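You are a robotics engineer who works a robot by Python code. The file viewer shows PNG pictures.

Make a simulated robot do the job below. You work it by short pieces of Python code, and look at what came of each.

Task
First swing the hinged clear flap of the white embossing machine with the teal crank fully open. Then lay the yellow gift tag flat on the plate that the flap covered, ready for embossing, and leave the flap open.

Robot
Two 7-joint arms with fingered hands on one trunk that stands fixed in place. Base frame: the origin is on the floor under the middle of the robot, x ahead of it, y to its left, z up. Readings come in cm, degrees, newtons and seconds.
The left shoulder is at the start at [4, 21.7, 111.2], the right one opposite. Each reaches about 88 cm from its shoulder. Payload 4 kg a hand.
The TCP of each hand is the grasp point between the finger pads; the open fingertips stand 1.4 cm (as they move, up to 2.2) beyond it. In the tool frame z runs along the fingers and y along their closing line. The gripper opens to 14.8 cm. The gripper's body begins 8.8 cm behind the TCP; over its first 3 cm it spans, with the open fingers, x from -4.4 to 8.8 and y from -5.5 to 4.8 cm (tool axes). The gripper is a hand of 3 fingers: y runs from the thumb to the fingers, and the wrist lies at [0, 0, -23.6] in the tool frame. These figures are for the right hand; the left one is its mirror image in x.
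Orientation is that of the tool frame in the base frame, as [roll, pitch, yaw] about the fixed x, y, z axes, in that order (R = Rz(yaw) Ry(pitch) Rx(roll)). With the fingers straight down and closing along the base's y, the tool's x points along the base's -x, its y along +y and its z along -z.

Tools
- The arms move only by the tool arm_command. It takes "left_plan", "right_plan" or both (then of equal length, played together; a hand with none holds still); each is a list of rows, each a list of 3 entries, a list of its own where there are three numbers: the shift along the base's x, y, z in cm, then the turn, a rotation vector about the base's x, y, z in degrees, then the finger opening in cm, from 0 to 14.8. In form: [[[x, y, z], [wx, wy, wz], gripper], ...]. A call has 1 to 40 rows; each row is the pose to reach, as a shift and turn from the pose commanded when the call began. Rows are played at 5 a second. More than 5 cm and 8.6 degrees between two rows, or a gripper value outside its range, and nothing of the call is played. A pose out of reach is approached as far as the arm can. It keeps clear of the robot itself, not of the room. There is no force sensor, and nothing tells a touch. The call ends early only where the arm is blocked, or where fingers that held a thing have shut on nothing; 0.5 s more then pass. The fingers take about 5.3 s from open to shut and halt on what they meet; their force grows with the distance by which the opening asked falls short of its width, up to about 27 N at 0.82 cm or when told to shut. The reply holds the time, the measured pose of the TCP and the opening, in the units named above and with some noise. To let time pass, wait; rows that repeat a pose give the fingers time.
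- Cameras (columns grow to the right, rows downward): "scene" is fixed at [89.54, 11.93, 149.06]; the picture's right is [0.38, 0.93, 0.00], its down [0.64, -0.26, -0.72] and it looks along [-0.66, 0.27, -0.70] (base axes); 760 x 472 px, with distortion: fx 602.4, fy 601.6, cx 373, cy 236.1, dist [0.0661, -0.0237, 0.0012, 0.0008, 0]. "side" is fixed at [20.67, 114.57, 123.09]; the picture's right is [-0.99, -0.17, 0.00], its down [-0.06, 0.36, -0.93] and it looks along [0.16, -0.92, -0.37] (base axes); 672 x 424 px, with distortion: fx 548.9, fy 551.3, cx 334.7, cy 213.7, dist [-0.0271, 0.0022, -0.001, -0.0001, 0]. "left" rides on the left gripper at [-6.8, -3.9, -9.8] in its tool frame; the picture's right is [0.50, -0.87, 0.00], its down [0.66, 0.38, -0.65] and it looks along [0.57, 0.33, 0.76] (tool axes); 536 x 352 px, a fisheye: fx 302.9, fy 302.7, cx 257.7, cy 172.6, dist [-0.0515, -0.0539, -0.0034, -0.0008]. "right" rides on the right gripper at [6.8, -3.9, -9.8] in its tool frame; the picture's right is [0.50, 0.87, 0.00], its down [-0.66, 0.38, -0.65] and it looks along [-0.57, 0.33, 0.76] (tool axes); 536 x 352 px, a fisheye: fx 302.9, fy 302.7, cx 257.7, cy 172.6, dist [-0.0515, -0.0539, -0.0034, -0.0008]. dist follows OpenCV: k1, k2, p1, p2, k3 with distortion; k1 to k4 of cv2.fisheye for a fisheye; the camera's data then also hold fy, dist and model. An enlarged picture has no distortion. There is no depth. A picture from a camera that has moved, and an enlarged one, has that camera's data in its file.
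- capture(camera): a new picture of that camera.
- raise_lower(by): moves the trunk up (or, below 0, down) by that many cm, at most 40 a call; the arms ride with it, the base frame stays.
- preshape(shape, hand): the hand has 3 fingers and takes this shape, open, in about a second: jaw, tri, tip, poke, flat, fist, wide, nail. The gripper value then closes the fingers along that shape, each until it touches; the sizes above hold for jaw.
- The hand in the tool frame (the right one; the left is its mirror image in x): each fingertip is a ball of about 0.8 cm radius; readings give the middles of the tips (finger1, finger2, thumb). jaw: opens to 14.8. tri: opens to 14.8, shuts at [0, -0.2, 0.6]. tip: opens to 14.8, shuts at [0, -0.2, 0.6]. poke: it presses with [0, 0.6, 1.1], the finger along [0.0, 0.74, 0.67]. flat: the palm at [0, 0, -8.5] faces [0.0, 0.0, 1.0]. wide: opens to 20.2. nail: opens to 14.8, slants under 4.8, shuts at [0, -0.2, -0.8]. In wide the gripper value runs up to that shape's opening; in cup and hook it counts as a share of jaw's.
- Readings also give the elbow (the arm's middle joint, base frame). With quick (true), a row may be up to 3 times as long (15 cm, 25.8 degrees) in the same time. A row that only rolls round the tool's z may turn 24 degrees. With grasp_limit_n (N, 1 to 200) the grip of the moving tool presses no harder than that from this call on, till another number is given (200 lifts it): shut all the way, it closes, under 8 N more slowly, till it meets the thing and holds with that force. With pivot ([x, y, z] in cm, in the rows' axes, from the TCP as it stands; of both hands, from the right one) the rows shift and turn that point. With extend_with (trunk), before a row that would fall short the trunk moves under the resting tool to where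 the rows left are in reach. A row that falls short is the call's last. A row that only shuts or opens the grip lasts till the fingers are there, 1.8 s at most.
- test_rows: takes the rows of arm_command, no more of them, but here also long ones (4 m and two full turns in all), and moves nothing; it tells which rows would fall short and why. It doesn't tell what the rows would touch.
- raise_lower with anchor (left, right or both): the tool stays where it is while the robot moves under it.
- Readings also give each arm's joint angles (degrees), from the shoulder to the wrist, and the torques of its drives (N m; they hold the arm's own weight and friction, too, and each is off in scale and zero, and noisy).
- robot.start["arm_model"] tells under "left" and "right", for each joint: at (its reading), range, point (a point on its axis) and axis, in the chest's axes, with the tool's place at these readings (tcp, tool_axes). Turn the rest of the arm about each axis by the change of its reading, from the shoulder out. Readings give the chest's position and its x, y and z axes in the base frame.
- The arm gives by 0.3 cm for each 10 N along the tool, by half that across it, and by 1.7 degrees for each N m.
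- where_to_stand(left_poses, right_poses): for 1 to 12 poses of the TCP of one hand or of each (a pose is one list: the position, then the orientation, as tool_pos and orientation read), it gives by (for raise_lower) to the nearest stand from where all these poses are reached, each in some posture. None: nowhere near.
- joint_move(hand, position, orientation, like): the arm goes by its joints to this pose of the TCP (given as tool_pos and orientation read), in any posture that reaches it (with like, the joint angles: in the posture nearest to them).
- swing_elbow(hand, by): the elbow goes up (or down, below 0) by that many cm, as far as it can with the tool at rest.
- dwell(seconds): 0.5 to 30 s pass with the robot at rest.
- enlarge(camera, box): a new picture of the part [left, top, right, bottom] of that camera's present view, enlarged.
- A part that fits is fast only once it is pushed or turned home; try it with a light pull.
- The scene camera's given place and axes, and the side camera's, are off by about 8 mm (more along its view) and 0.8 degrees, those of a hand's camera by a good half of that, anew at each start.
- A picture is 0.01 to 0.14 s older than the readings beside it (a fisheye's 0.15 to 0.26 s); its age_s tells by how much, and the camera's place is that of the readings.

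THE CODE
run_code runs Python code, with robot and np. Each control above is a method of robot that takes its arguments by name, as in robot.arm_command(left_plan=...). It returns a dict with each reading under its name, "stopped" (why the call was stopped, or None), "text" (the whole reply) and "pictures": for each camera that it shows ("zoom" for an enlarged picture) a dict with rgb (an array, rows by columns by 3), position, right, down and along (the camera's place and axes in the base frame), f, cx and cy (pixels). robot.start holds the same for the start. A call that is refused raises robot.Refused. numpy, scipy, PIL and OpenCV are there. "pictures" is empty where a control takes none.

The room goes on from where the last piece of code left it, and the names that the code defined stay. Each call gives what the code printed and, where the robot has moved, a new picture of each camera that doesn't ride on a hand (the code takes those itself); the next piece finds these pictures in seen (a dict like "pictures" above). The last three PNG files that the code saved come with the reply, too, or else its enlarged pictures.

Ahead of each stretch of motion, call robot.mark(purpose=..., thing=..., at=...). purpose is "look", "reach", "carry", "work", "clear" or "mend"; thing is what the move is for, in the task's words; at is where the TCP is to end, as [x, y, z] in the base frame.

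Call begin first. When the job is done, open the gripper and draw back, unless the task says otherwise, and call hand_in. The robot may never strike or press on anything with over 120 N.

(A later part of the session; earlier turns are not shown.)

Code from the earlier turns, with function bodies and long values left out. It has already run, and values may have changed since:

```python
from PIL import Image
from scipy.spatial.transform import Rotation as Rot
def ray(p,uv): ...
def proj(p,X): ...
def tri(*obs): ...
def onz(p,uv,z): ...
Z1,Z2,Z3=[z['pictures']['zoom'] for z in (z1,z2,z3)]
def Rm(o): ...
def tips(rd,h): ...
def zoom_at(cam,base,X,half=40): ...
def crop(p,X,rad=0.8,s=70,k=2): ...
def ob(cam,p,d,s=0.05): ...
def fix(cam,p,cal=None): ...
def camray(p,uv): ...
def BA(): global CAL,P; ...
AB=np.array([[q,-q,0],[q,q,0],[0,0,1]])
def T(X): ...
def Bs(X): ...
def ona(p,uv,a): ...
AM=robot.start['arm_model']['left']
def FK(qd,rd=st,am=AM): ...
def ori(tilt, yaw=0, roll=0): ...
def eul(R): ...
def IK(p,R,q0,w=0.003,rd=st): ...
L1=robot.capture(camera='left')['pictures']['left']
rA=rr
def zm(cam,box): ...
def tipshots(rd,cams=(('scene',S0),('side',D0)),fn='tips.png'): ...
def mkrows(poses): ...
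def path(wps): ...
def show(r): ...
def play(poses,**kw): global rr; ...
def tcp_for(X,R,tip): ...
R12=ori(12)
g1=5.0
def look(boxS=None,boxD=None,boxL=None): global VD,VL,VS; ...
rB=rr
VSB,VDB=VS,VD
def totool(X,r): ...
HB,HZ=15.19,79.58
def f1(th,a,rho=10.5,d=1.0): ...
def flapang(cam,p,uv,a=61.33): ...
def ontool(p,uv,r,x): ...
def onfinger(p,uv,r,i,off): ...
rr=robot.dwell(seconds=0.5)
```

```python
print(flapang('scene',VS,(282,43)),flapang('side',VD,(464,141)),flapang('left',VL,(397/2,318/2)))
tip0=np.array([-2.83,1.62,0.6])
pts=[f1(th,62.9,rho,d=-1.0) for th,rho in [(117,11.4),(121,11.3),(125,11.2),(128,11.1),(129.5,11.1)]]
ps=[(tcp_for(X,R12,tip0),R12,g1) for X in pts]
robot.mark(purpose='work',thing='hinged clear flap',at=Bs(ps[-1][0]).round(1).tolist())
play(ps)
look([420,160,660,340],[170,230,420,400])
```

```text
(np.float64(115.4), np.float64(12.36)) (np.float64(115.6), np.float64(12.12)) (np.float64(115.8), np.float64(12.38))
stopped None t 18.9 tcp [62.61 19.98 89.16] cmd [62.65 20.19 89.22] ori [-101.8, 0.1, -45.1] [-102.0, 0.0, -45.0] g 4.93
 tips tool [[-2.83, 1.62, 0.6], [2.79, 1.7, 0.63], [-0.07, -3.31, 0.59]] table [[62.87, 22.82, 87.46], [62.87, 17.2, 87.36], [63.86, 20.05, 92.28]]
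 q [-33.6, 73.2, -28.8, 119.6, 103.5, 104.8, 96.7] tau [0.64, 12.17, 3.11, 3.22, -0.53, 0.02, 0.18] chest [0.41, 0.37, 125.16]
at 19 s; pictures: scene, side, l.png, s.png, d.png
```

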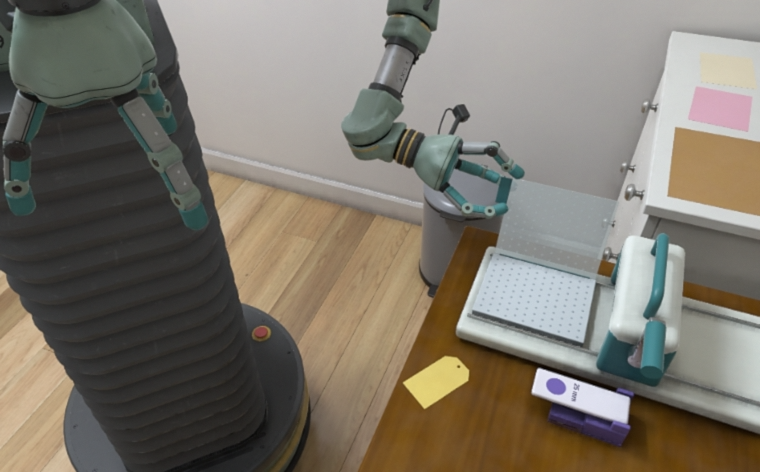

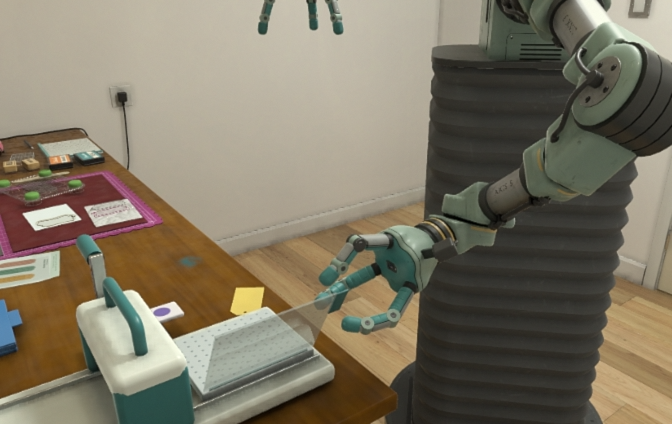

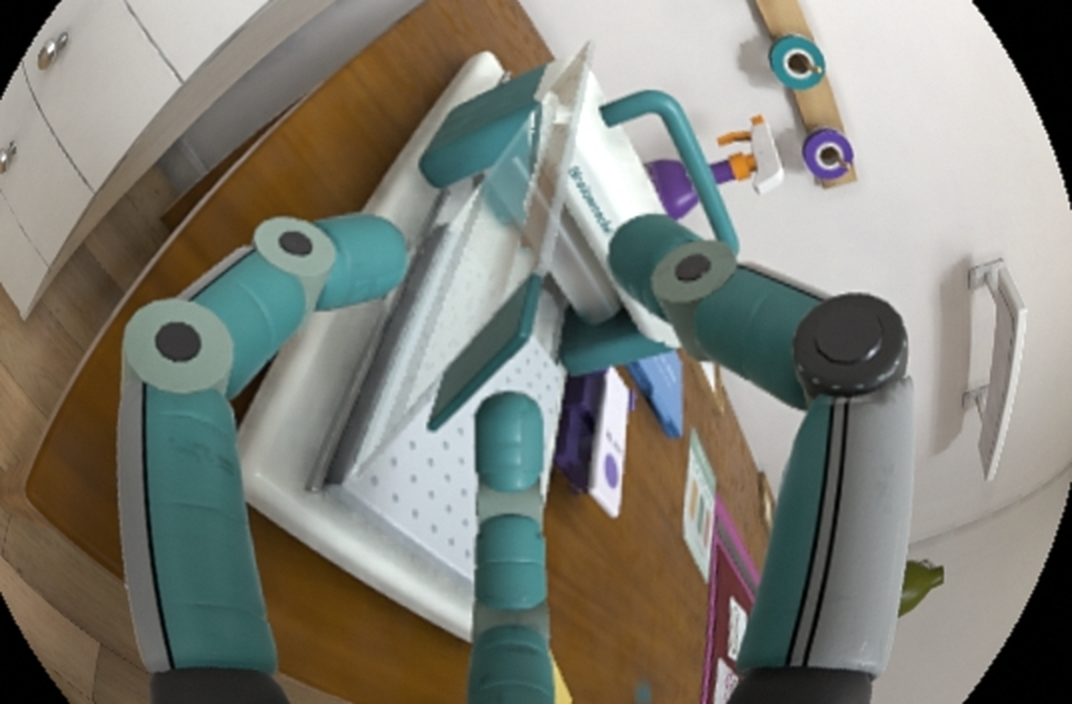

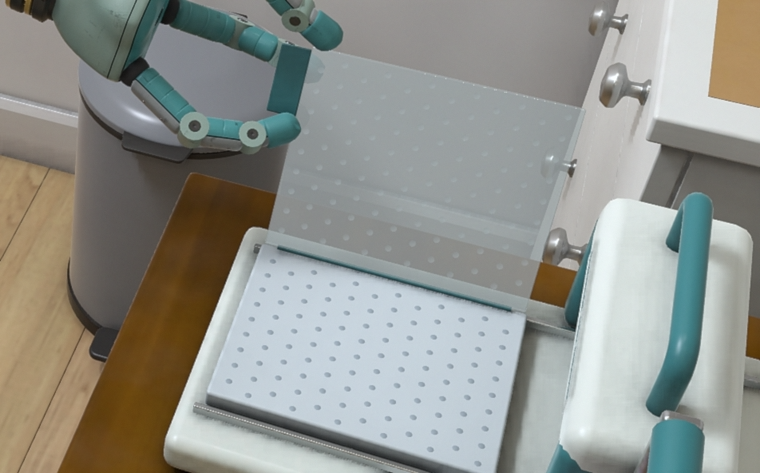

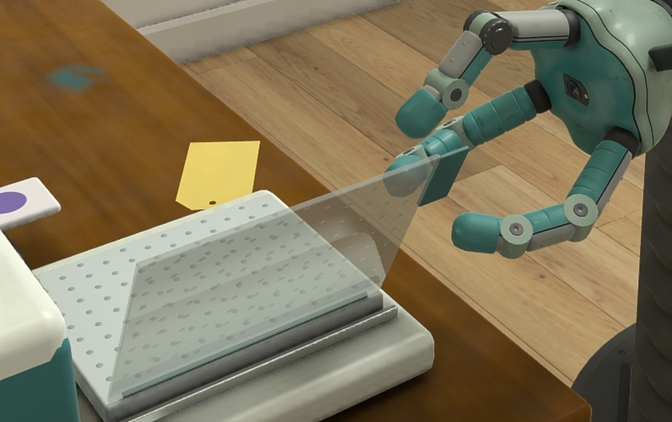

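```python
print(flapang('left',VL,(520/2,338/2)))
g2=2.8;r2=g2/2+0.8;mid2=np.array([0,r2/2,0.6])
M0=np.array([61.64,-7.47,75.75]);Rd0=ori(55,40)
pF=tcp_for(M0,Rd0,mid2)
ps=path([(4,[57.3,19.3,89],R12,g1),(6,[57,5,85.5],ori(33,16),3.5),(6,pF+[-.4,.3,3.0],ori(54,39),g2),(3,pF+[0,0,0.7],Rd0,g2),(3,pF,Rd0,g2)])
t=robot.test_rows(left_plan=mkrows(ps));print(t['text'])
if 'would fall short' not in t['text']:
    robot.mark(purpose='reach',thing='yellow gift tag',at=Bs(pF).round(1).tolist())
    play(ps)
    look([370,320,520,420],[190,250,320,335])
```

```text
(np.float64(119.3), np.float64(12.38))
every row is in reach
left fingertips at the last pose, as now bent (base frame): [[45.9, 38.2, 75.5], [51.6, 37.6, 75.4], [49.2, 41.9, 78.3]]
stopped None t 23.9 tcp [62.11 -7.25 76.97] cmd [62.07 -7.11 76.87] ori [-145.3, -0.2, -5.1] [-145.0, 0.0, -5.0] g 2.71
 tips tool [[-1.87, 0.98, 0.42], [1.83, 1.02, 0.5], [0.02, -2.17, 0.61]] table [[60.47, -6.18, 76.06], [62.86, -9.01, 75.98], [63.75, -5.89, 77.7]]
 q [21.7, 13.3, -11.9, 84.2, 114.3, 129.8, 40.1] tau [10.85, 2.59, 1.6, 4.17, -0.14, -0.21, 0.11] chest [0.5, 0.15, 125.17]
at 24 s; pictures: scene, side, l.png, s.png, d.png
```

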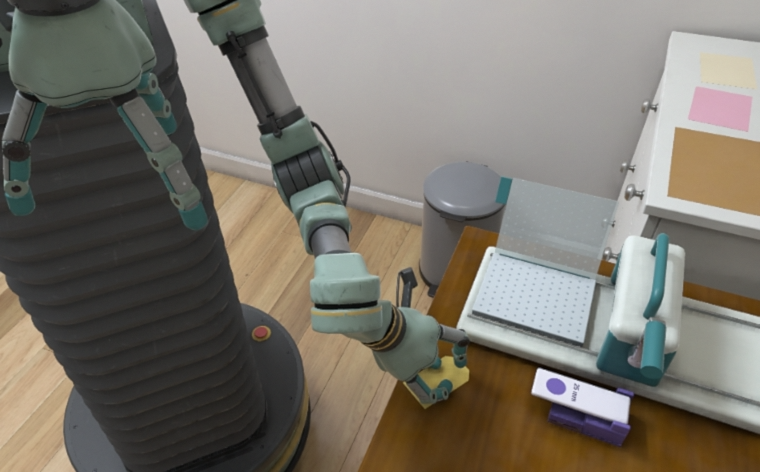

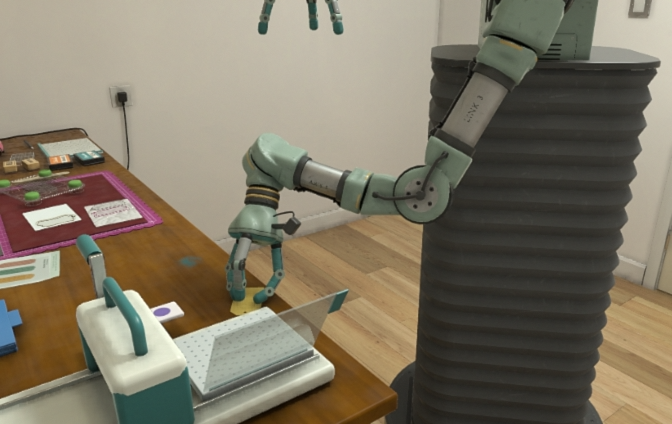

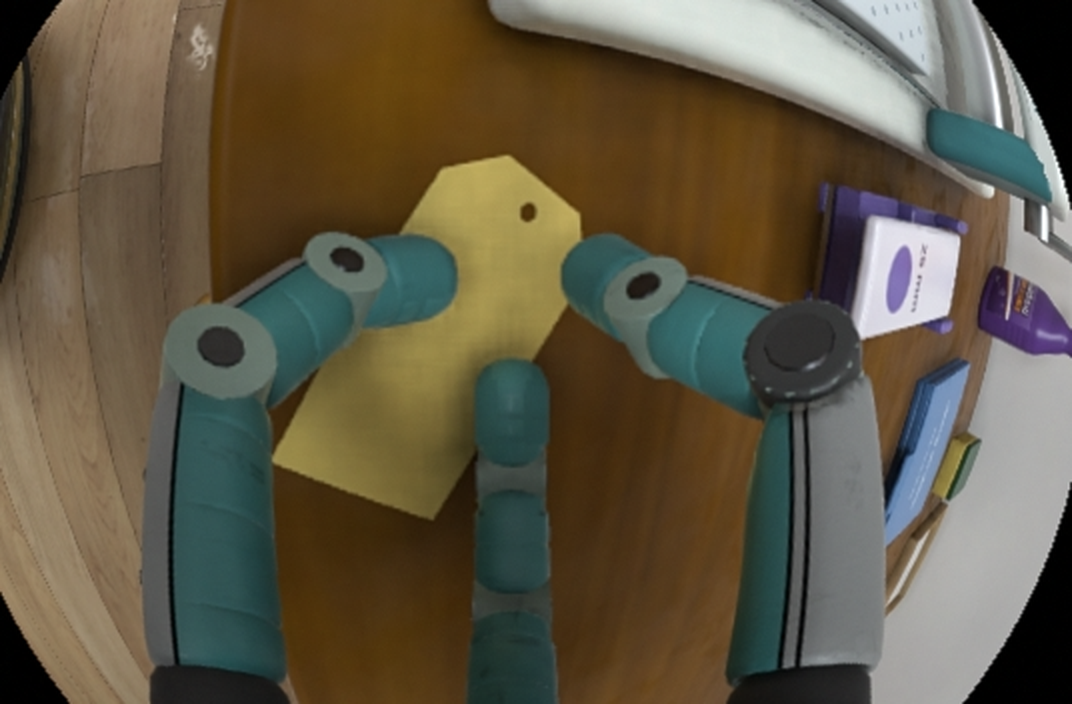

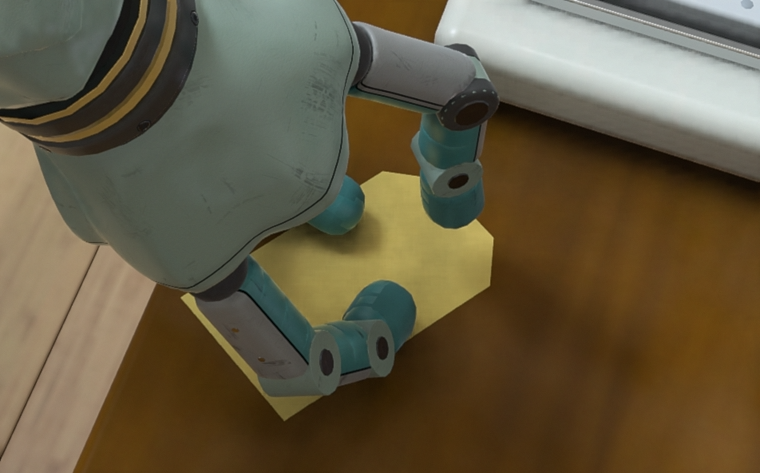

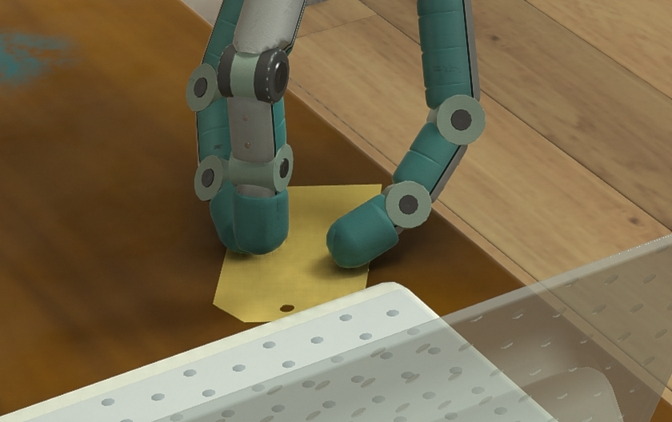

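```python
rF=rr
M1=np.array([57.95,-13.8,75.75]);ps=[]
for s in np.linspace(0,1,15)[1:]:
    s=0.5*s+0.5*(3*s*s-2*s**3)
    R=ori(55,40-58*s);ps.append((tcp_for(M0+(M1-M0)*s,R,mid2),R,g2))
t=robot.test_rows(left_plan=mkrows(ps));print(t['text'])
if 'would fall short' not in t['text']:
    robot.mark(purpose='work',thing='yellow gift tag',at=Bs(ps[-1][0]).round(1).tolist())
    play(ps)
    look([330,340,500,450],[190,235,320,320])
```

```text
every row is in reach
left fingertips at the last pose, as now bent (base frame): [[49.9, 32.9, 75.9], [51.6, 29.6, 75.9], [53.1, 32.4, 77.6]]
stopped None t 27.4 tcp [ 58.54 -13.75  77.08] cmd [ 58.48 -13.97  76.87] ori [-145.0, 0.0, -62.9] [-145.0, 0.0, -63.0] g 2.62
 tips tool [[-1.84, 1.12, 0.6], [1.9, 1.1, 0.58], [0.02, -2.17, 0.61]] table [[58.56, -11.83, 75.95], [57.42, -15.39, 75.97], [60.56, -14.43, 77.82]]
 q [9.9, 21.6, -17.5, 103.3, 148.5, 97.6, 17.5] tau [7.62, 3.88, 2.19, 4.85, 0.08, -0.3, 0.14] chest [0.45, 0.2, 125.13]
at 27 s; pictures: scene, side, l.png, s.png, d.png
```

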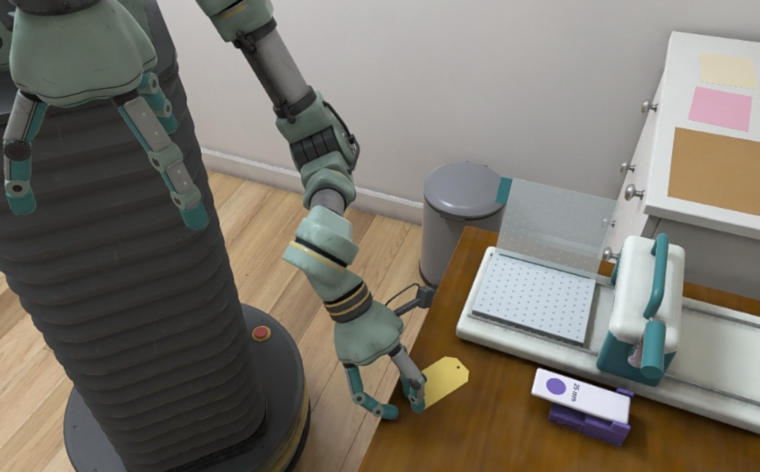

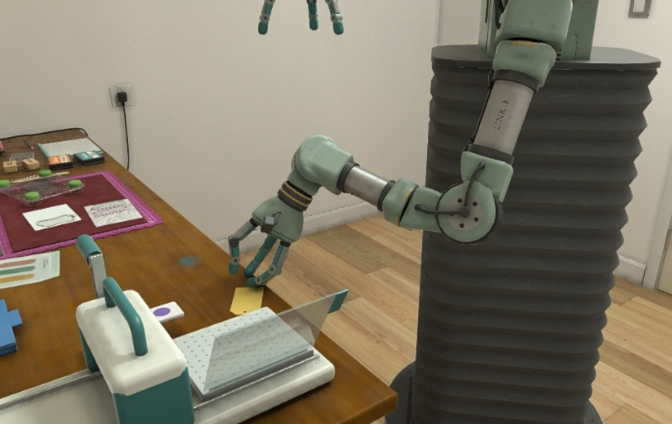

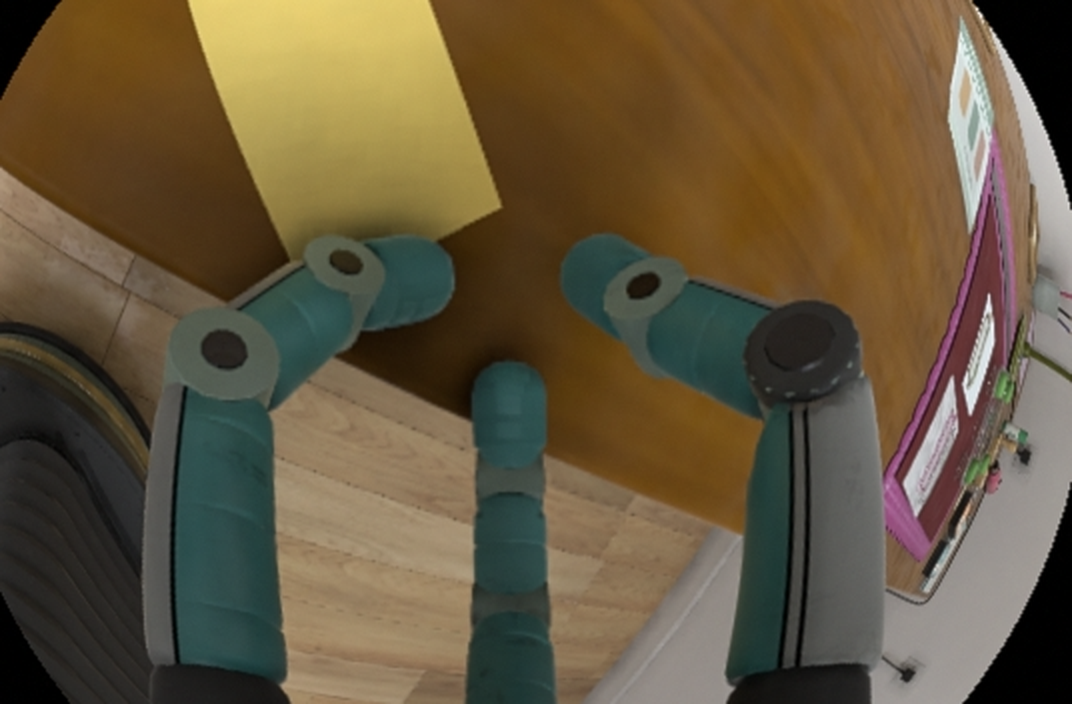

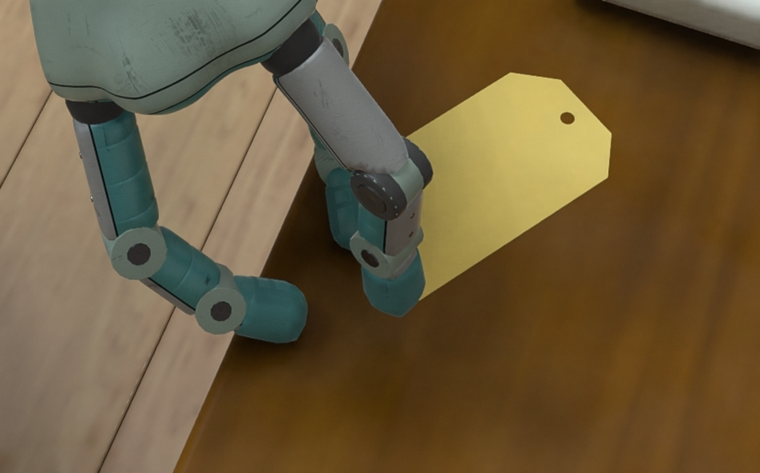

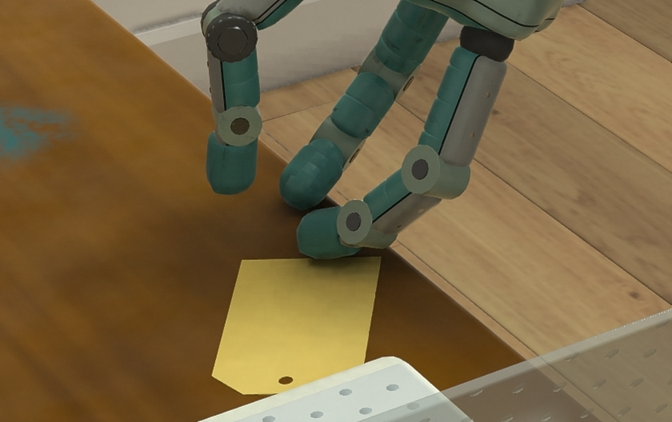

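```python
print('tag',[T(onz(fix('scene',VS),uv,75.12)) for uv in [(567,118),(608,177),(510,72)]],[T(onz(fix('side',VD),uv,75.12)) for uv in [(381,257),(242,260)]])
M0=np.array([61.55,-7.55,75.40]);pF=tcp_for(M0,Rd0,mid2)
ps=path([(2,tcp_for([58.3,-13.2,77.0],ori(55,-13),mid2),ori(55,-13),g2),(4,tcp_for([60,-10.3,77.5],ori(55,13),mid2),ori(55,13),g2),(5,pF+[0,0,1.3],Rd0,g2),(4,pF,Rd0,g2)])
robot.mark(purpose='mend',thing='yellow gift tag',at=Bs(pF).round(1).tolist())
play(ps)
look([370,320,520,420],[190,250,320,335])
```

```text
tag [array([63.39, -4.86, 75.12]), array([65.27, -6.54, 75.12]), array([61.07, -3.83, 75.12])] [array([ 56.88, -10.31,  75.12]), array([ 61.02, -13.05,  75.12])]
stopped None t 31.0 tcp [62.14 -7.37 76.78] cmd [61.98 -7.19 76.52] ori [-144.8, -0.2, -4.9] [-145.0, 0.0, -5.0] g 2.72
 tips tool [[-1.83, 0.73, 0.49], [1.84, 0.84, 0.5], [0.02, -2.17, 0.61]] table [[60.72, -6.17, 75.95], [63.02, -9.03, 75.89], [63.78, -6.01, 77.53]]
 q [22.3, 14.3, -13.8, 83.4, 115.4, 130.2, 41.8] tau [9.36, 2.47, 1.71, 3.62, 0.39, 0.26, 0.14] chest [0.56, 0.05, 125.13]
at 31 s; pictures: scene, side, l.png, s.png, d.png
```

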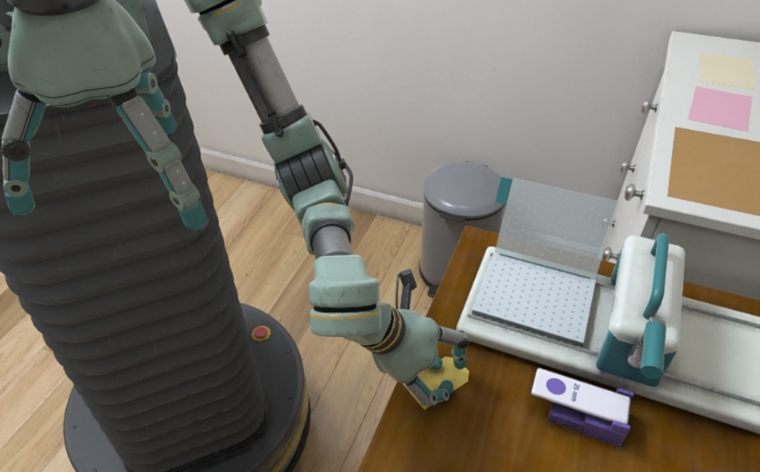

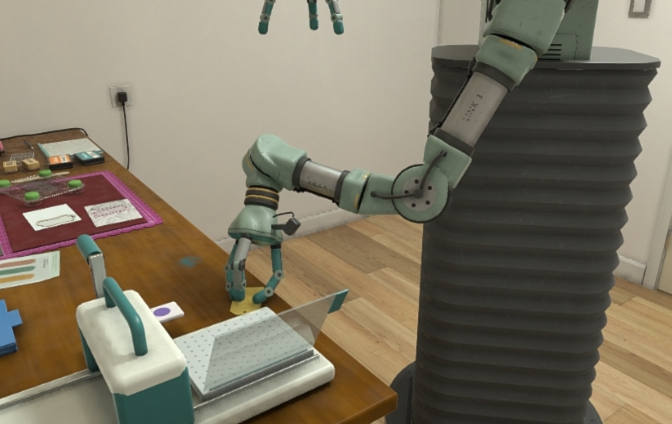

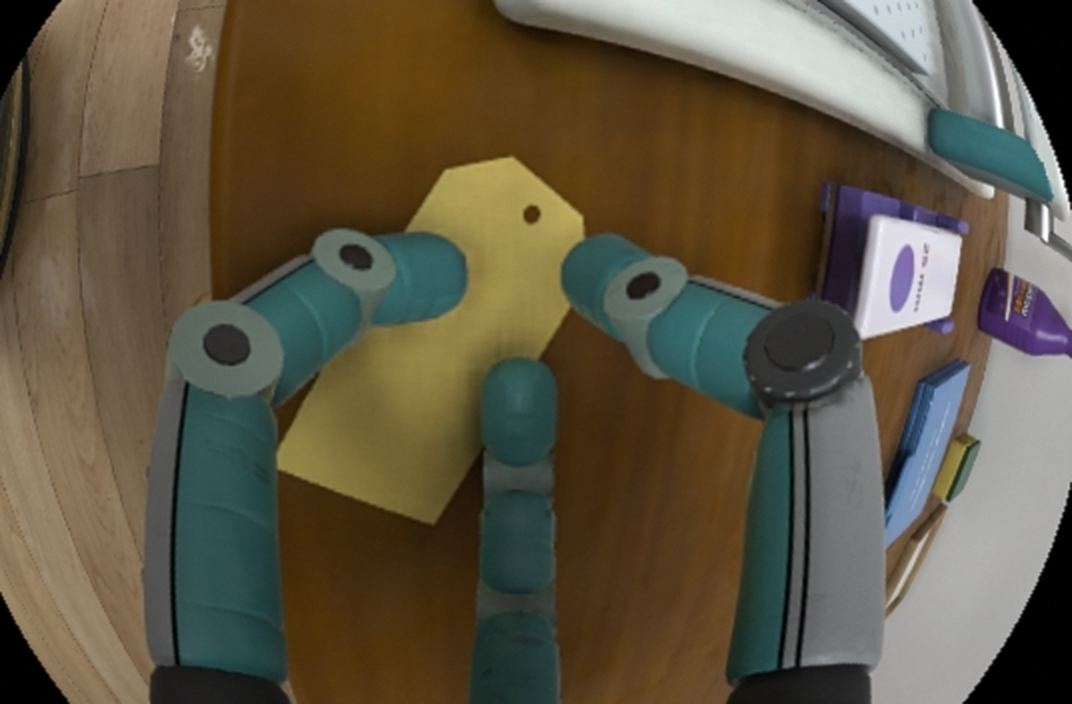

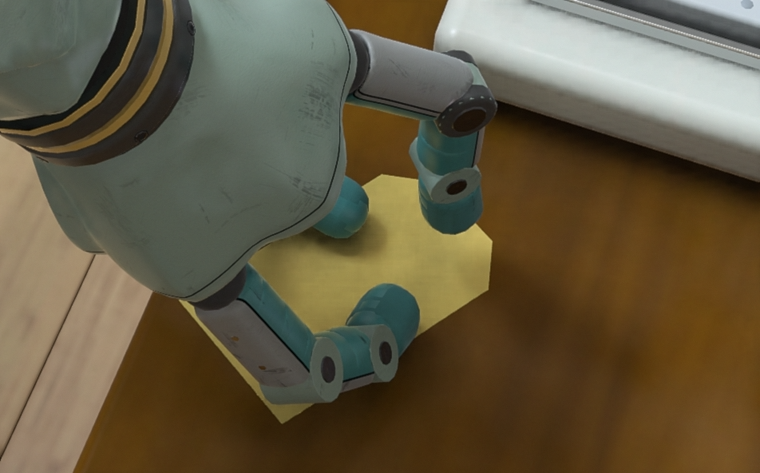

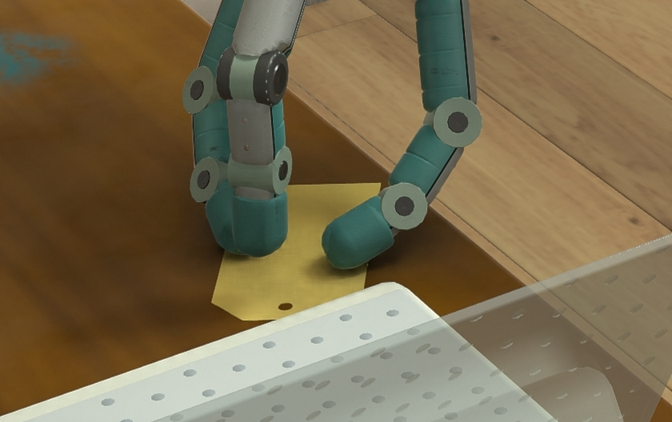

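```python
rF=rr
M1=np.array([57.75,-14.0,75.38])
def dragpose(s,s_rot=None):
    R=ori(55,40-58*(s if s_rot is None else s_rot));return (tcp_for(M0+(M1-M0)*s,R,mid2),R,g2)
ps=[dragpose(s,s*0.8) for s in (0.03,0.09,0.17,0.25,0.32,0.36)]
robot.mark(purpose='work',thing='yellow gift tag',at=Bs(ps[-1][0]).round(1).tolist())
play(ps)
look([330,340,500,450],[190,245,320,330])
```

```text
stopped None t 32.9 tcp [61.02 -9.74 77.05] cmd [60.69 -9.65 76.52] ori [-144.5, -0.2, -21.6] [-145.0, 0.0, -21.7] g 2.66
 tips tool [[-1.93, 1.12, 0.63], [1.71, 1.09, 0.63], [0.02, -2.17, 0.61]] table [[59.75, -8.19, 75.88], [61.22, -11.52, 75.91], [62.97, -8.91, 77.81]]
 q [18.0, 14.9, -15.7, 91.0, 121.7, 121.5, 35.4] tau [5.83, -0.94, 0.1, 2.81, 1.76, 0.9, 0.16] chest [0.3, 0.24, 125.07]
at 33 s; pictures: scene, side, l.png, s.png, d.png
```

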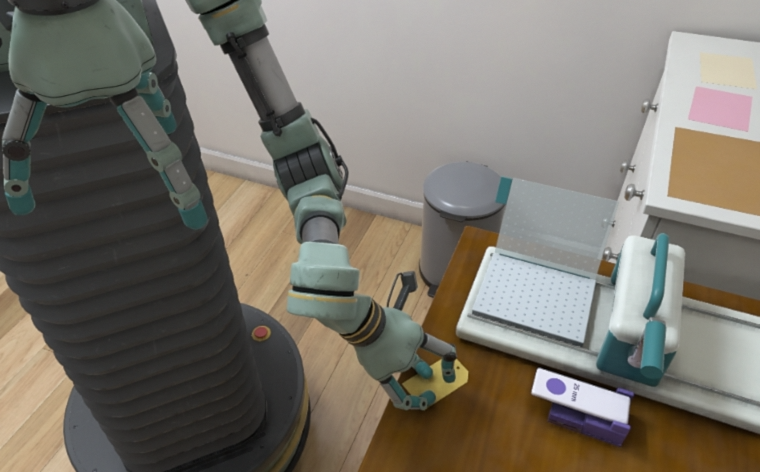

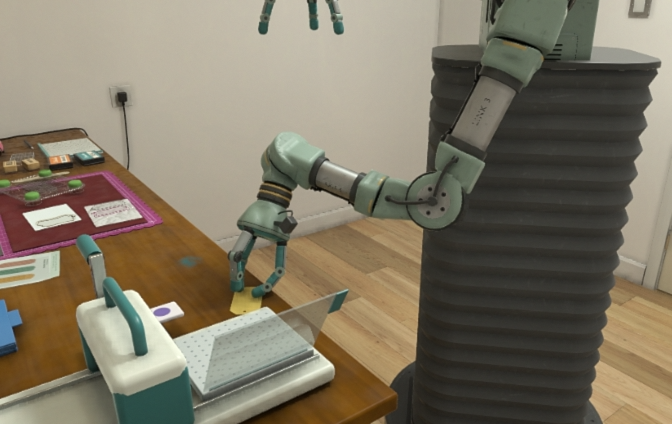

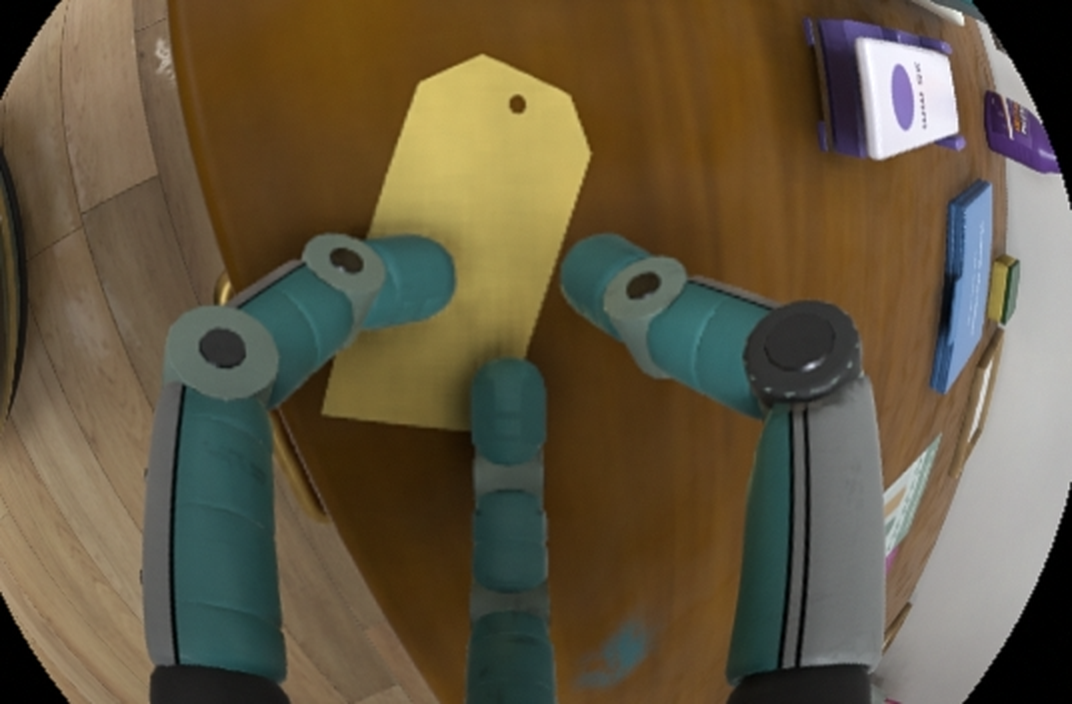

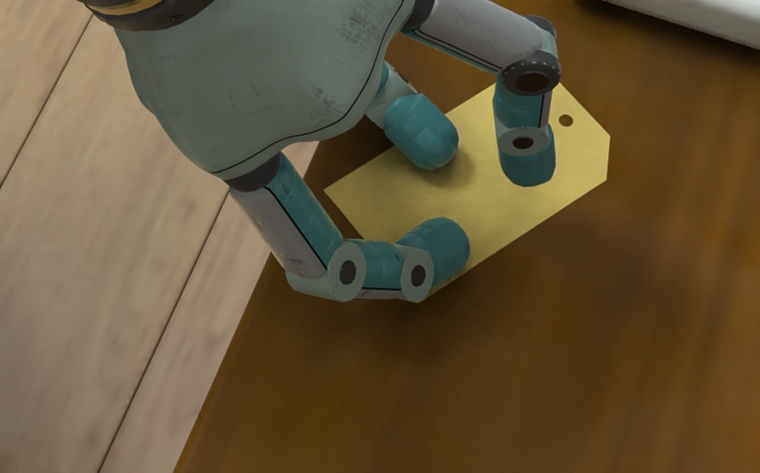

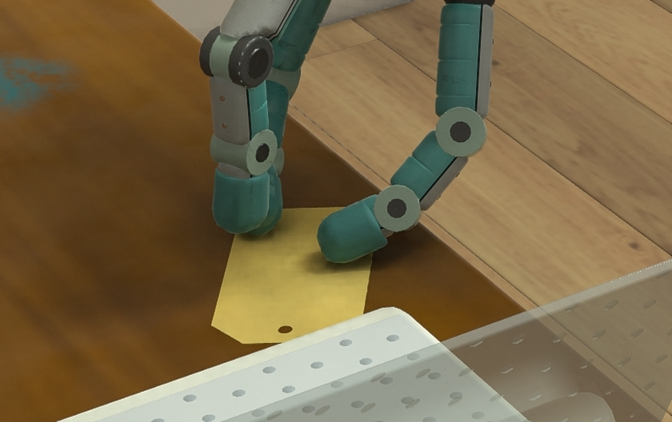

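```python
rG=rr
print('tag',[T(onz(fix('scene',VS),uv,75.12)) for uv in [(566,120),(607,180),(324,190)]])
free=[([102.2,24.8,65.7,111.8,25.7,129.5,82.3],[10.03,-2.74,-6.42,-0.96,0.05,0.0,0.17]),
([-18.7,41.8,-35.0,118.0,88.0,105.9,69.0],[0.72,8.26,2.52,5.57,-0.88,-0.16,0.14]),
([-12.9,44.5,-37.0,106.8,95.6,98.8,79.9],[2.41,9.11,2.77,4.36,-0.63,-0.21,0.16]),
([-16.1,58.6,-30.8,120.6,104.9,103.5,75.3],[2.1,12.44,4.23,4.49,-0.71,-0.07,0.07]),
([-31.8,74.0,-27.4,124.0,104.9,107.3,90.9],[0.94,12.98,3.62,3.28,-0.67,0.11,0.14]),
([-33.6,73.2,-28.8,119.6,103.5,104.8,96.7],[0.64,12.17,3.11,3.22,-0.53,0.02,0.18])]
def frames(qd):
    R=np.eye(3);t=np.zeros(3);out=[]
    for i in range(7):
        p=np.array(AM['point'][i]);ax=np.array(AM['axis'][i]);ax=ax/np.linalg.norm(ax)
        out.append((R@p+t,R@ax));Ri=Rot.from_rotvec(ax*np.radians(qd[i]-AM['at'][i])).as_matrix();t=t+R@(p-Ri@p);R=R@Ri
    return out,R@np.array(AM['tcp'])+t
def Jv(fr,X,n): return np.array([np.cross(a,X-p)/100 if i<n else np.zeros(3) for i,(p,a) in enumerate(fr)])
def regr(qd):
    fr,tc=frames(qd);return np.stack([Jv(fr,X,n)[:,2]*9.81 for X,n in [(fr[2][0],2),(fr[3][0],3),(fr[5][0],5),(tc,7)]],1)
A_=np.vstack([np.hstack([regr(q_),np.eye(7)]) for q_,_ in free]+[np.hstack([np.zeros((7,4)),np.eye(7)*0.7])]);b_=np.concatenate([t_ for _,t_ in free]+[np.zeros(7)])
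th=np.linalg.lstsq(A_,b_,rcond=None)[0];print(th.round(2));print((A_@th-b_)[:-7].reshape(-1,7).round(2))
def force(qd,tau):
    fr,tc=frames(qd);J=Jv(fr,tc-[0,0,1.5],7);d=np.array(tau)-regr(qd)@th[:4]-th[4:];w=1/np.array([.5,.5,.35,.35,.12,.12,.1])
    F=np.linalg.lstsq(J*w[:,None],-d*w,rcond=None)[0];return T(F),(J@F+d).round(2)
print('1st press',force([21.7,13.3,-11.9,84.2,114.3,129.8,40.1],[10.85,2.59,1.6,4.17,-0.14,-0.21,0.11]))
print('1st end',force([9.9,21.6,-17.5,103.3,148.5,97.6,17.5],[7.62,3.88,2.19,4.85,0.08,-0.3,0.14]))
for r_ in (rF,rG): print(force(r_['left_joint angles'],r_['left_joint torques']))
a1=zm('side',[232,275,288,310]);a2=zm('left',[170,100,300,250])
```

```text
tag [array([63.37, -4.95, 75.12]), array([65.27, -6.67, 75.12]), array([ 56.85, -10.47,  75.12])]
[-1.04  3.25  1.59  0.41 -0.73  0.26 -0.3   0.47  0.11  0.03  0.13]
[[ 0.47  0.35 -0.2  -0.08  0.07  0.04 -0.04]
 [-0.14 -0.14  0.02 -0.32  0.09 -0.1  -0.01]
 [-0.33  0.33  0.38  0.35 -0.12  0.1  -0.03]
 [ 0.25 -0.53 -0.17 -0.21 -0.06 -0.1   0.06]
 [ 0.16 -0.44 -0.08  0.08  0.03 -0.07 -0.01]
 [-0.04  0.3   0.2  -0.06 -0.07  0.11 -0.05]]
1st press (array([-1.52, -0.16,  4.8 ]), array([-0.02, -0.86,  0.06, -0.29, -0.11, -0.03, -0.03]))
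1st end (array([-0.74,  1.31,  3.79]), array([-0.54, -0.29,  0.16,  0.12, -0.02, -0.06, -0.  ]))
(array([-0.29, -0.48,  7.14]), array([-0.03, -0.39,  0.25, -0.06, -0.03, -0.01,  0.01]))
(array([ 1.49,  3.01, 12.36]), array([-0.56, -0.7 ,  0.04,  0.06, -0.09, -0.07,  0.01]))
at 33 s; pictures: 095_zoom.png, 096_zoom.png
```

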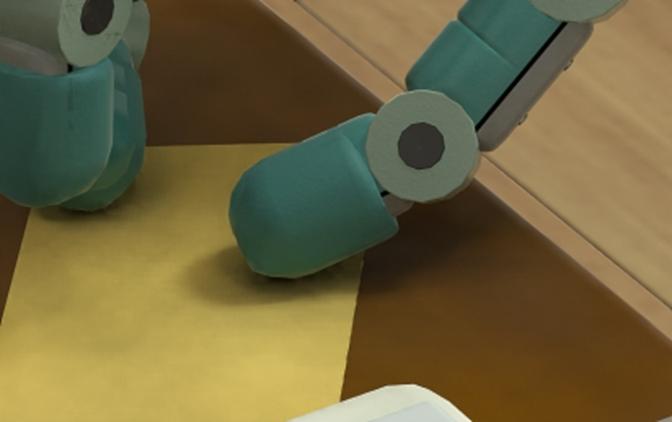

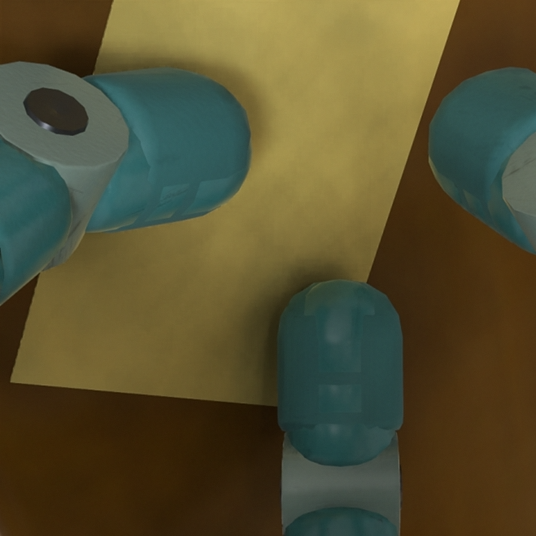

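```python
j=[onfinger(fix('left',VL),np.array(uv)/2,rr,0,1.0) for uv in [(222,348),(346,260)]];jt=[onfinger(fix('left',VL),np.array(uv)/2,rr,2,1.0) for uv in [(798,340),(643,286)]];print(j,jt)
def handpts(p,R,g):
    r=g/2+0.8;out=[]
    for i,e in enumerate([(-.866,.5),(.866,.5),(0,-1)]):
        rs=[0.8,2.15,3.27,8.2]
        pip=(np.interp(r,rs,[4.4,5.1,5.7,6.5])+.5*(i==2),np.interp(r,rs,[-3.9,-4.2,-4.4,-4.9]));dip=(np.interp(r,rs,[2.65,3.85,4.8,7.65])-.4*(i==2),np.interp(r,rs,[-1,-1.15,-1.25,-1.9]))
        ch=np.array([[3.6,-9.3,1.2],[*pip,1.4],[*dip,1.25],[r,0.6,0.88]])
        for k in range(3):
            for s in np.linspace(0,1,4):
                c=ch[k]*(1-s)+ch[k+1]*s;out.append([e[0]*c[0],e[1]*c[0],c[1],c[2] if s in(0,1) else 1.0,i])
    out+=[[0,0,-12,5.3,3],[-7,-4,-11,2.6,4]]
    o=np.array(out);return np.array(p)+(o[:,:3]@R.T)@AB,o[:,3],o[:,4]
BOX=dict(table=([56,-150,72],[120,24,75.1]),drawer=([58.7,-100,60],[110,22,72]),handle=([54.9,-22,66.8],[58.7,-8,68.1]),base=([61.4,-1,75],[110,19,78]),plate=([63,2,78],[78.8,15.9,79.42]),body=([81,-5,75],[92,19,98]),punch=([72,-10,75],[86,-2.5,80]))
def clear(p,R,g):
    X,rad,idx=handpts(p,R,g);res={}
    for n,(l_,h_) in BOX.items():
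        d=np.linalg.norm(np.maximum(np.maximum(np.array(l_)-X,X-np.array(h_)),0),axis=1)-rad;res[n]=(round(d.min(),2),int(idx[d.argmin()]))
    t=np.radians(119);u=np.array([0,-np.cos(t),np.sin(t)]);n_=np.array([0,np.sin(t),np.cos(t)]);Y=X-[0,HB,HZ];Y=np.stack([Y[:,0],Y@u,Y@n_],1)
    d=np.linalg.norm(np.maximum(np.maximum(np.array([61.3,0,-.15])-Y,Y-np.array([78.8,12.7,.15])),0),axis=1)-rad;res['flap']=(round(d.min(),2),int(idx[d.argmin()]))
    return {k:(float(v[0]),v[1]) for k,v in res.items() if v[0]<3}
Rth=ori(39,-8);thO=np.array([0,-8.17,0.6])
TH0=np.array([61.3,-8.1,75.6]);pT=tcp_for(TH0,Rth,thO);print(pT)
ps=path([(3,[59.3,-9.6,79.2],ori(54,20),3.8),(7,[53.5,-8.5,79.5],ori(47,5),7.6),(8,[52.8,-7.6,75.2],ori(41,-5),12),(6,pT+[-0.9,0,2.0],Rth,14.8),(3,pT+[0,0,0.8],Rth,14.8),(3,pT,Rth,14.8)])
for x in ps: print(np.round(x[0],1),round(x[2],1),clear(*x))
print(robot.test_rows(left_plan=mkrows(ps))['text'])
```

```text
[(np.float64(5.07), np.float64(-3.94)), (np.float64(3.84), np.float64(-0.88))] [(np.float64(5.21), np.float64(-3.91)), (np.float64(3.27), np.float64(-1.35))]
[55.74673989 -7.31954019 69.62830973]
[60.3 -9.6 77.7] 3.1 {'table': (0.55, 1)}
[59.8 -9.6 78.7] 3.4 {'table': (1.52, 1)}
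[59.3 -9.6 79.2] 3.8 {'table': (1.94, 0)}
[58.6 -9.5 79.3] 4.2 {'table': (1.95, 0)}
[57.6 -9.4 79.4] 4.7 {'table': (1.93, 0)}
[56.6 -9.2 79.4] 5.3 {'table': (1.89, 1)}
[55.5 -9.  79.5] 5.9 {'table': (1.96, 1)}
[54.6 -8.8 79.5] 6.5 {'table': (2.4, 1)}
[53.9 -8.7 79.5] 7.0 {'table': (2.94, 1)}
[53.5 -8.5 79.5] 7.6 {}
[53.3 -8.4 79.4] 8.2 {}
[53.2 -8.2 79. ] 8.7 {}
[53.1 -8.1 78.5] 9.3 {}
[53.  -8.  77.9] 9.8 {}
[52.9 -7.9 77.2] 10.4 {}
[52.8 -7.8 76.5] 11.0 {}
[52.8 -7.7 75.8] 11.5 {}
[52.8 -7.6 75.2] 12.0 {}
[52.9 -7.5 74.6] 12.6 {}
[53.2 -7.5 74. ] 13.2 {}
[53.6 -7.4 73.3] 13.8 {'table': (2.9, 2)}
[54.  -7.4 72.7] 14.3 {'table': (2.51, 2)}
[54.5 -7.3 72.1] 14.7 {'table': (2.09, 2), 'handle': (2.62, 1)}
[54.8 -7.3 71.6] 14.8 {'table': (1.64, 2), 'handle': (2.25, 1)}
[55.2 -7.3 71.2] 14.8 {'table': (1.2, 2), 'handle': (1.88, 1)}
[55.6 -7.3 70.8] 14.8 {'table': (0.79, 2), 'handle': (1.52, 1)}
[55.7 -7.3 70.4] 14.8 {'table': (0.44, 2), 'handle': (1.35, 1)}
[55.7 -7.3 70.1] 14.8 {'table': (0.14, 2), 'handle': (1.37, 1)}
[55.7 -7.3 69.9] 14.8 {'table': (-0.13, 2), 'drawer': (2.97, 2), 'handle': (1.41, 1)}
[55.7 -7.3 69.6] 14.8 {'table': (-0.36, 2), 'drawer': (2.74, 2), 'handle': (1.47, 1)}
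every row is in reach
left fingertips at the last pose, as now bent (base frame): [[43.2, 35.6, 68.4], [45.5, 32.7, 68.4], [46.1, 35.4, 71.0]]
at 33 s; pictures: scene, side
```

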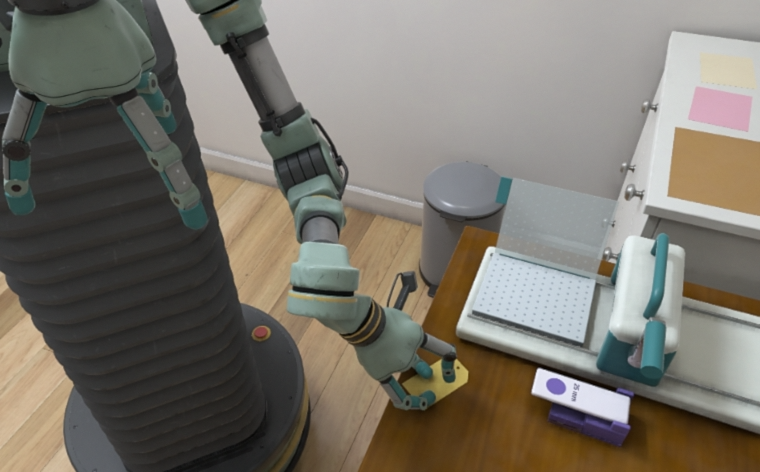

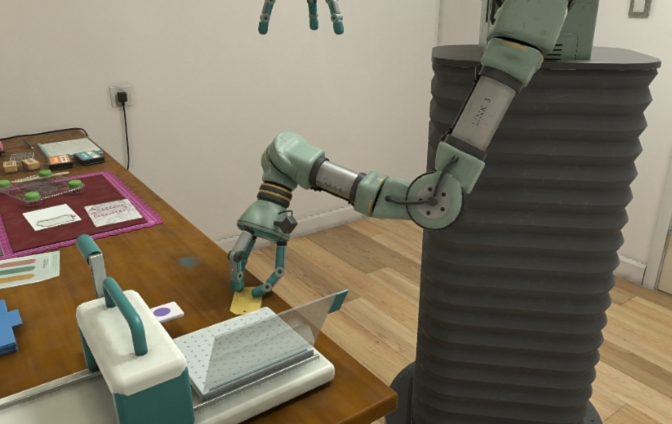

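```python
robot.mark(purpose='mend',thing='yellow gift tag',at=Bs(pT).round(1).tolist())
play(ps);print(force(rr['left_joint angles'],rr['left_joint torques']))
look([330,330,500,440],[210,255,340,340])
```

```text
stopped None t 39.5 tcp [55.79 -7.42 69.76] cmd [55.75 -7.32 69.63] ori [-129.2, -0.2, -53.0] [-129.0, 0.0, -53.0] g 14.81
 tips tool [[-7.13, 4.07, 0.56], [7.16, 4.13, 0.57], [-0.02, -8.21, 0.61]] table [[54.66, -0.08, 66.23], [52.65, -14.23, 66.22], [61.4, -8.17, 75.74]]
 q [-1.5, 25.3, -30.3, 96.1, 127.5, 79.3, 59.5] tau [4.69, 4.25, 1.96, 5.14, -0.39, -0.26, 0.16] chest [0.45, 0.02, 125.16]
(array([0.5 , 0.28, 1.18]), array([-0.28, -0.4 , -0.1 , -0.25, -0.11, -0.03,  0.02]))
at 39 s; pictures: scene, side, l.png, s.png, d.png
```

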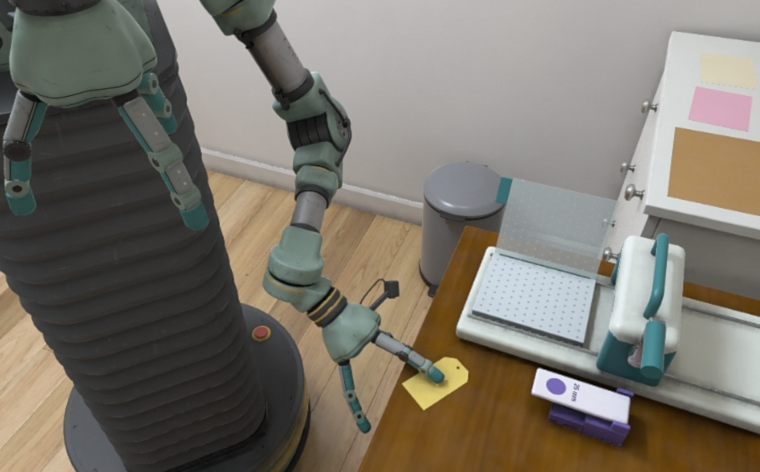

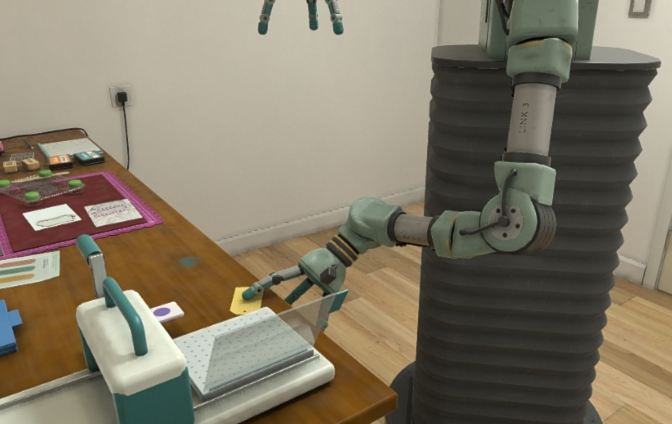

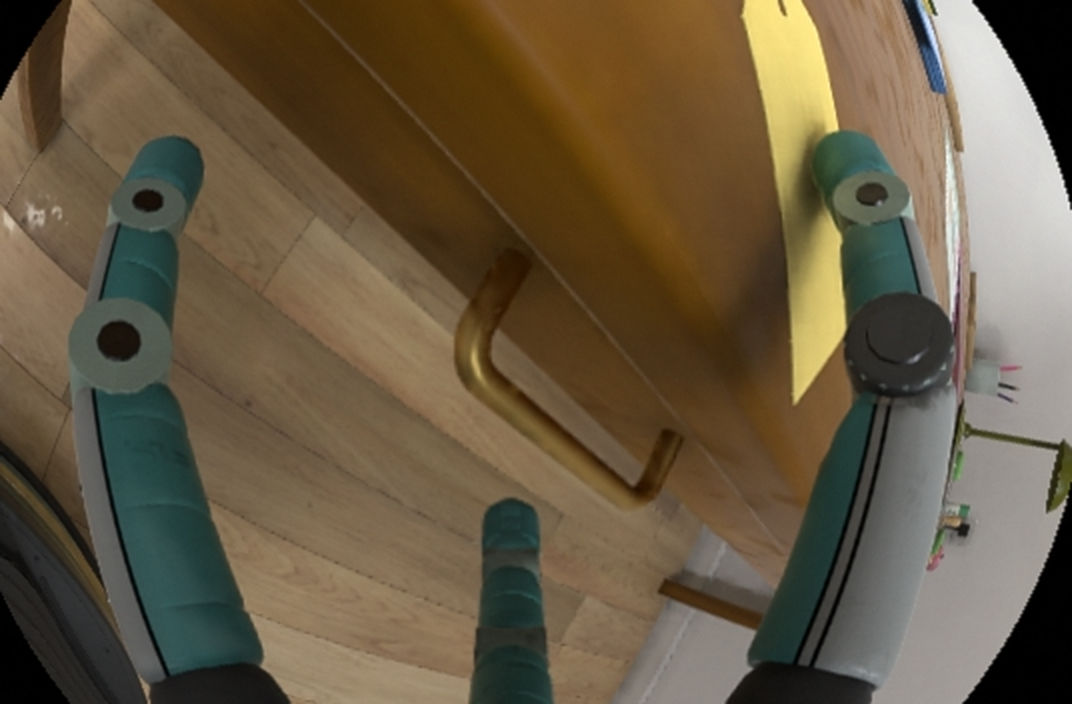

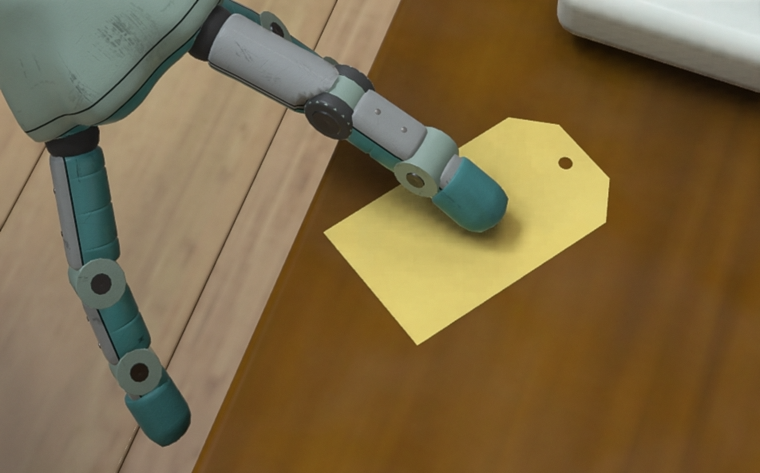

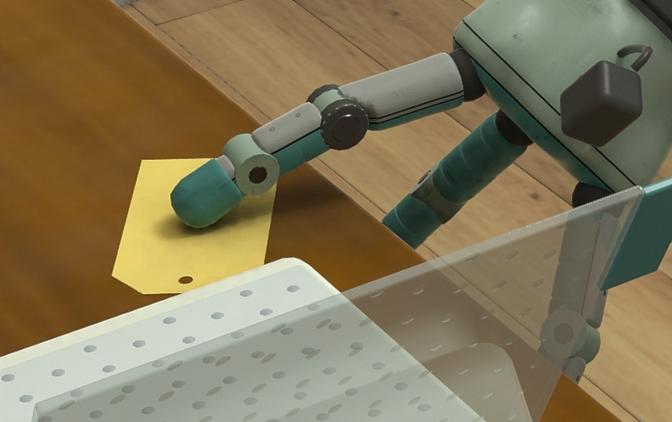

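```python
rT=rr
a1=zm('left',[375,45,455,125]);Image.fromarray(a1['rgb']).save('a.png')
tsT=tipshots(rT)
print('c1 by hand cam',ona(fix('left',VL),(795/2,404/2),56.85))
print([T(onz(fix('scene',VS),uv,75.12)) for uv in [(323.5,233),(417,345),(606,222),(609,179),(559,125),(509,117)]])
```

```text
c1 by hand cam [ 56.85 -10.19  75.08]
[array([ 56.84, -10.48,  75.12]), array([ 60.97, -13.17,  75.12]), array([65.24, -6.64, 75.12]), array([64.88, -5.02, 75.12]), array([62.73, -3.59, 75.12]), array([61.09, -3.91, 75.12])]
at 39 s; pictures: a.png, tips.png
```

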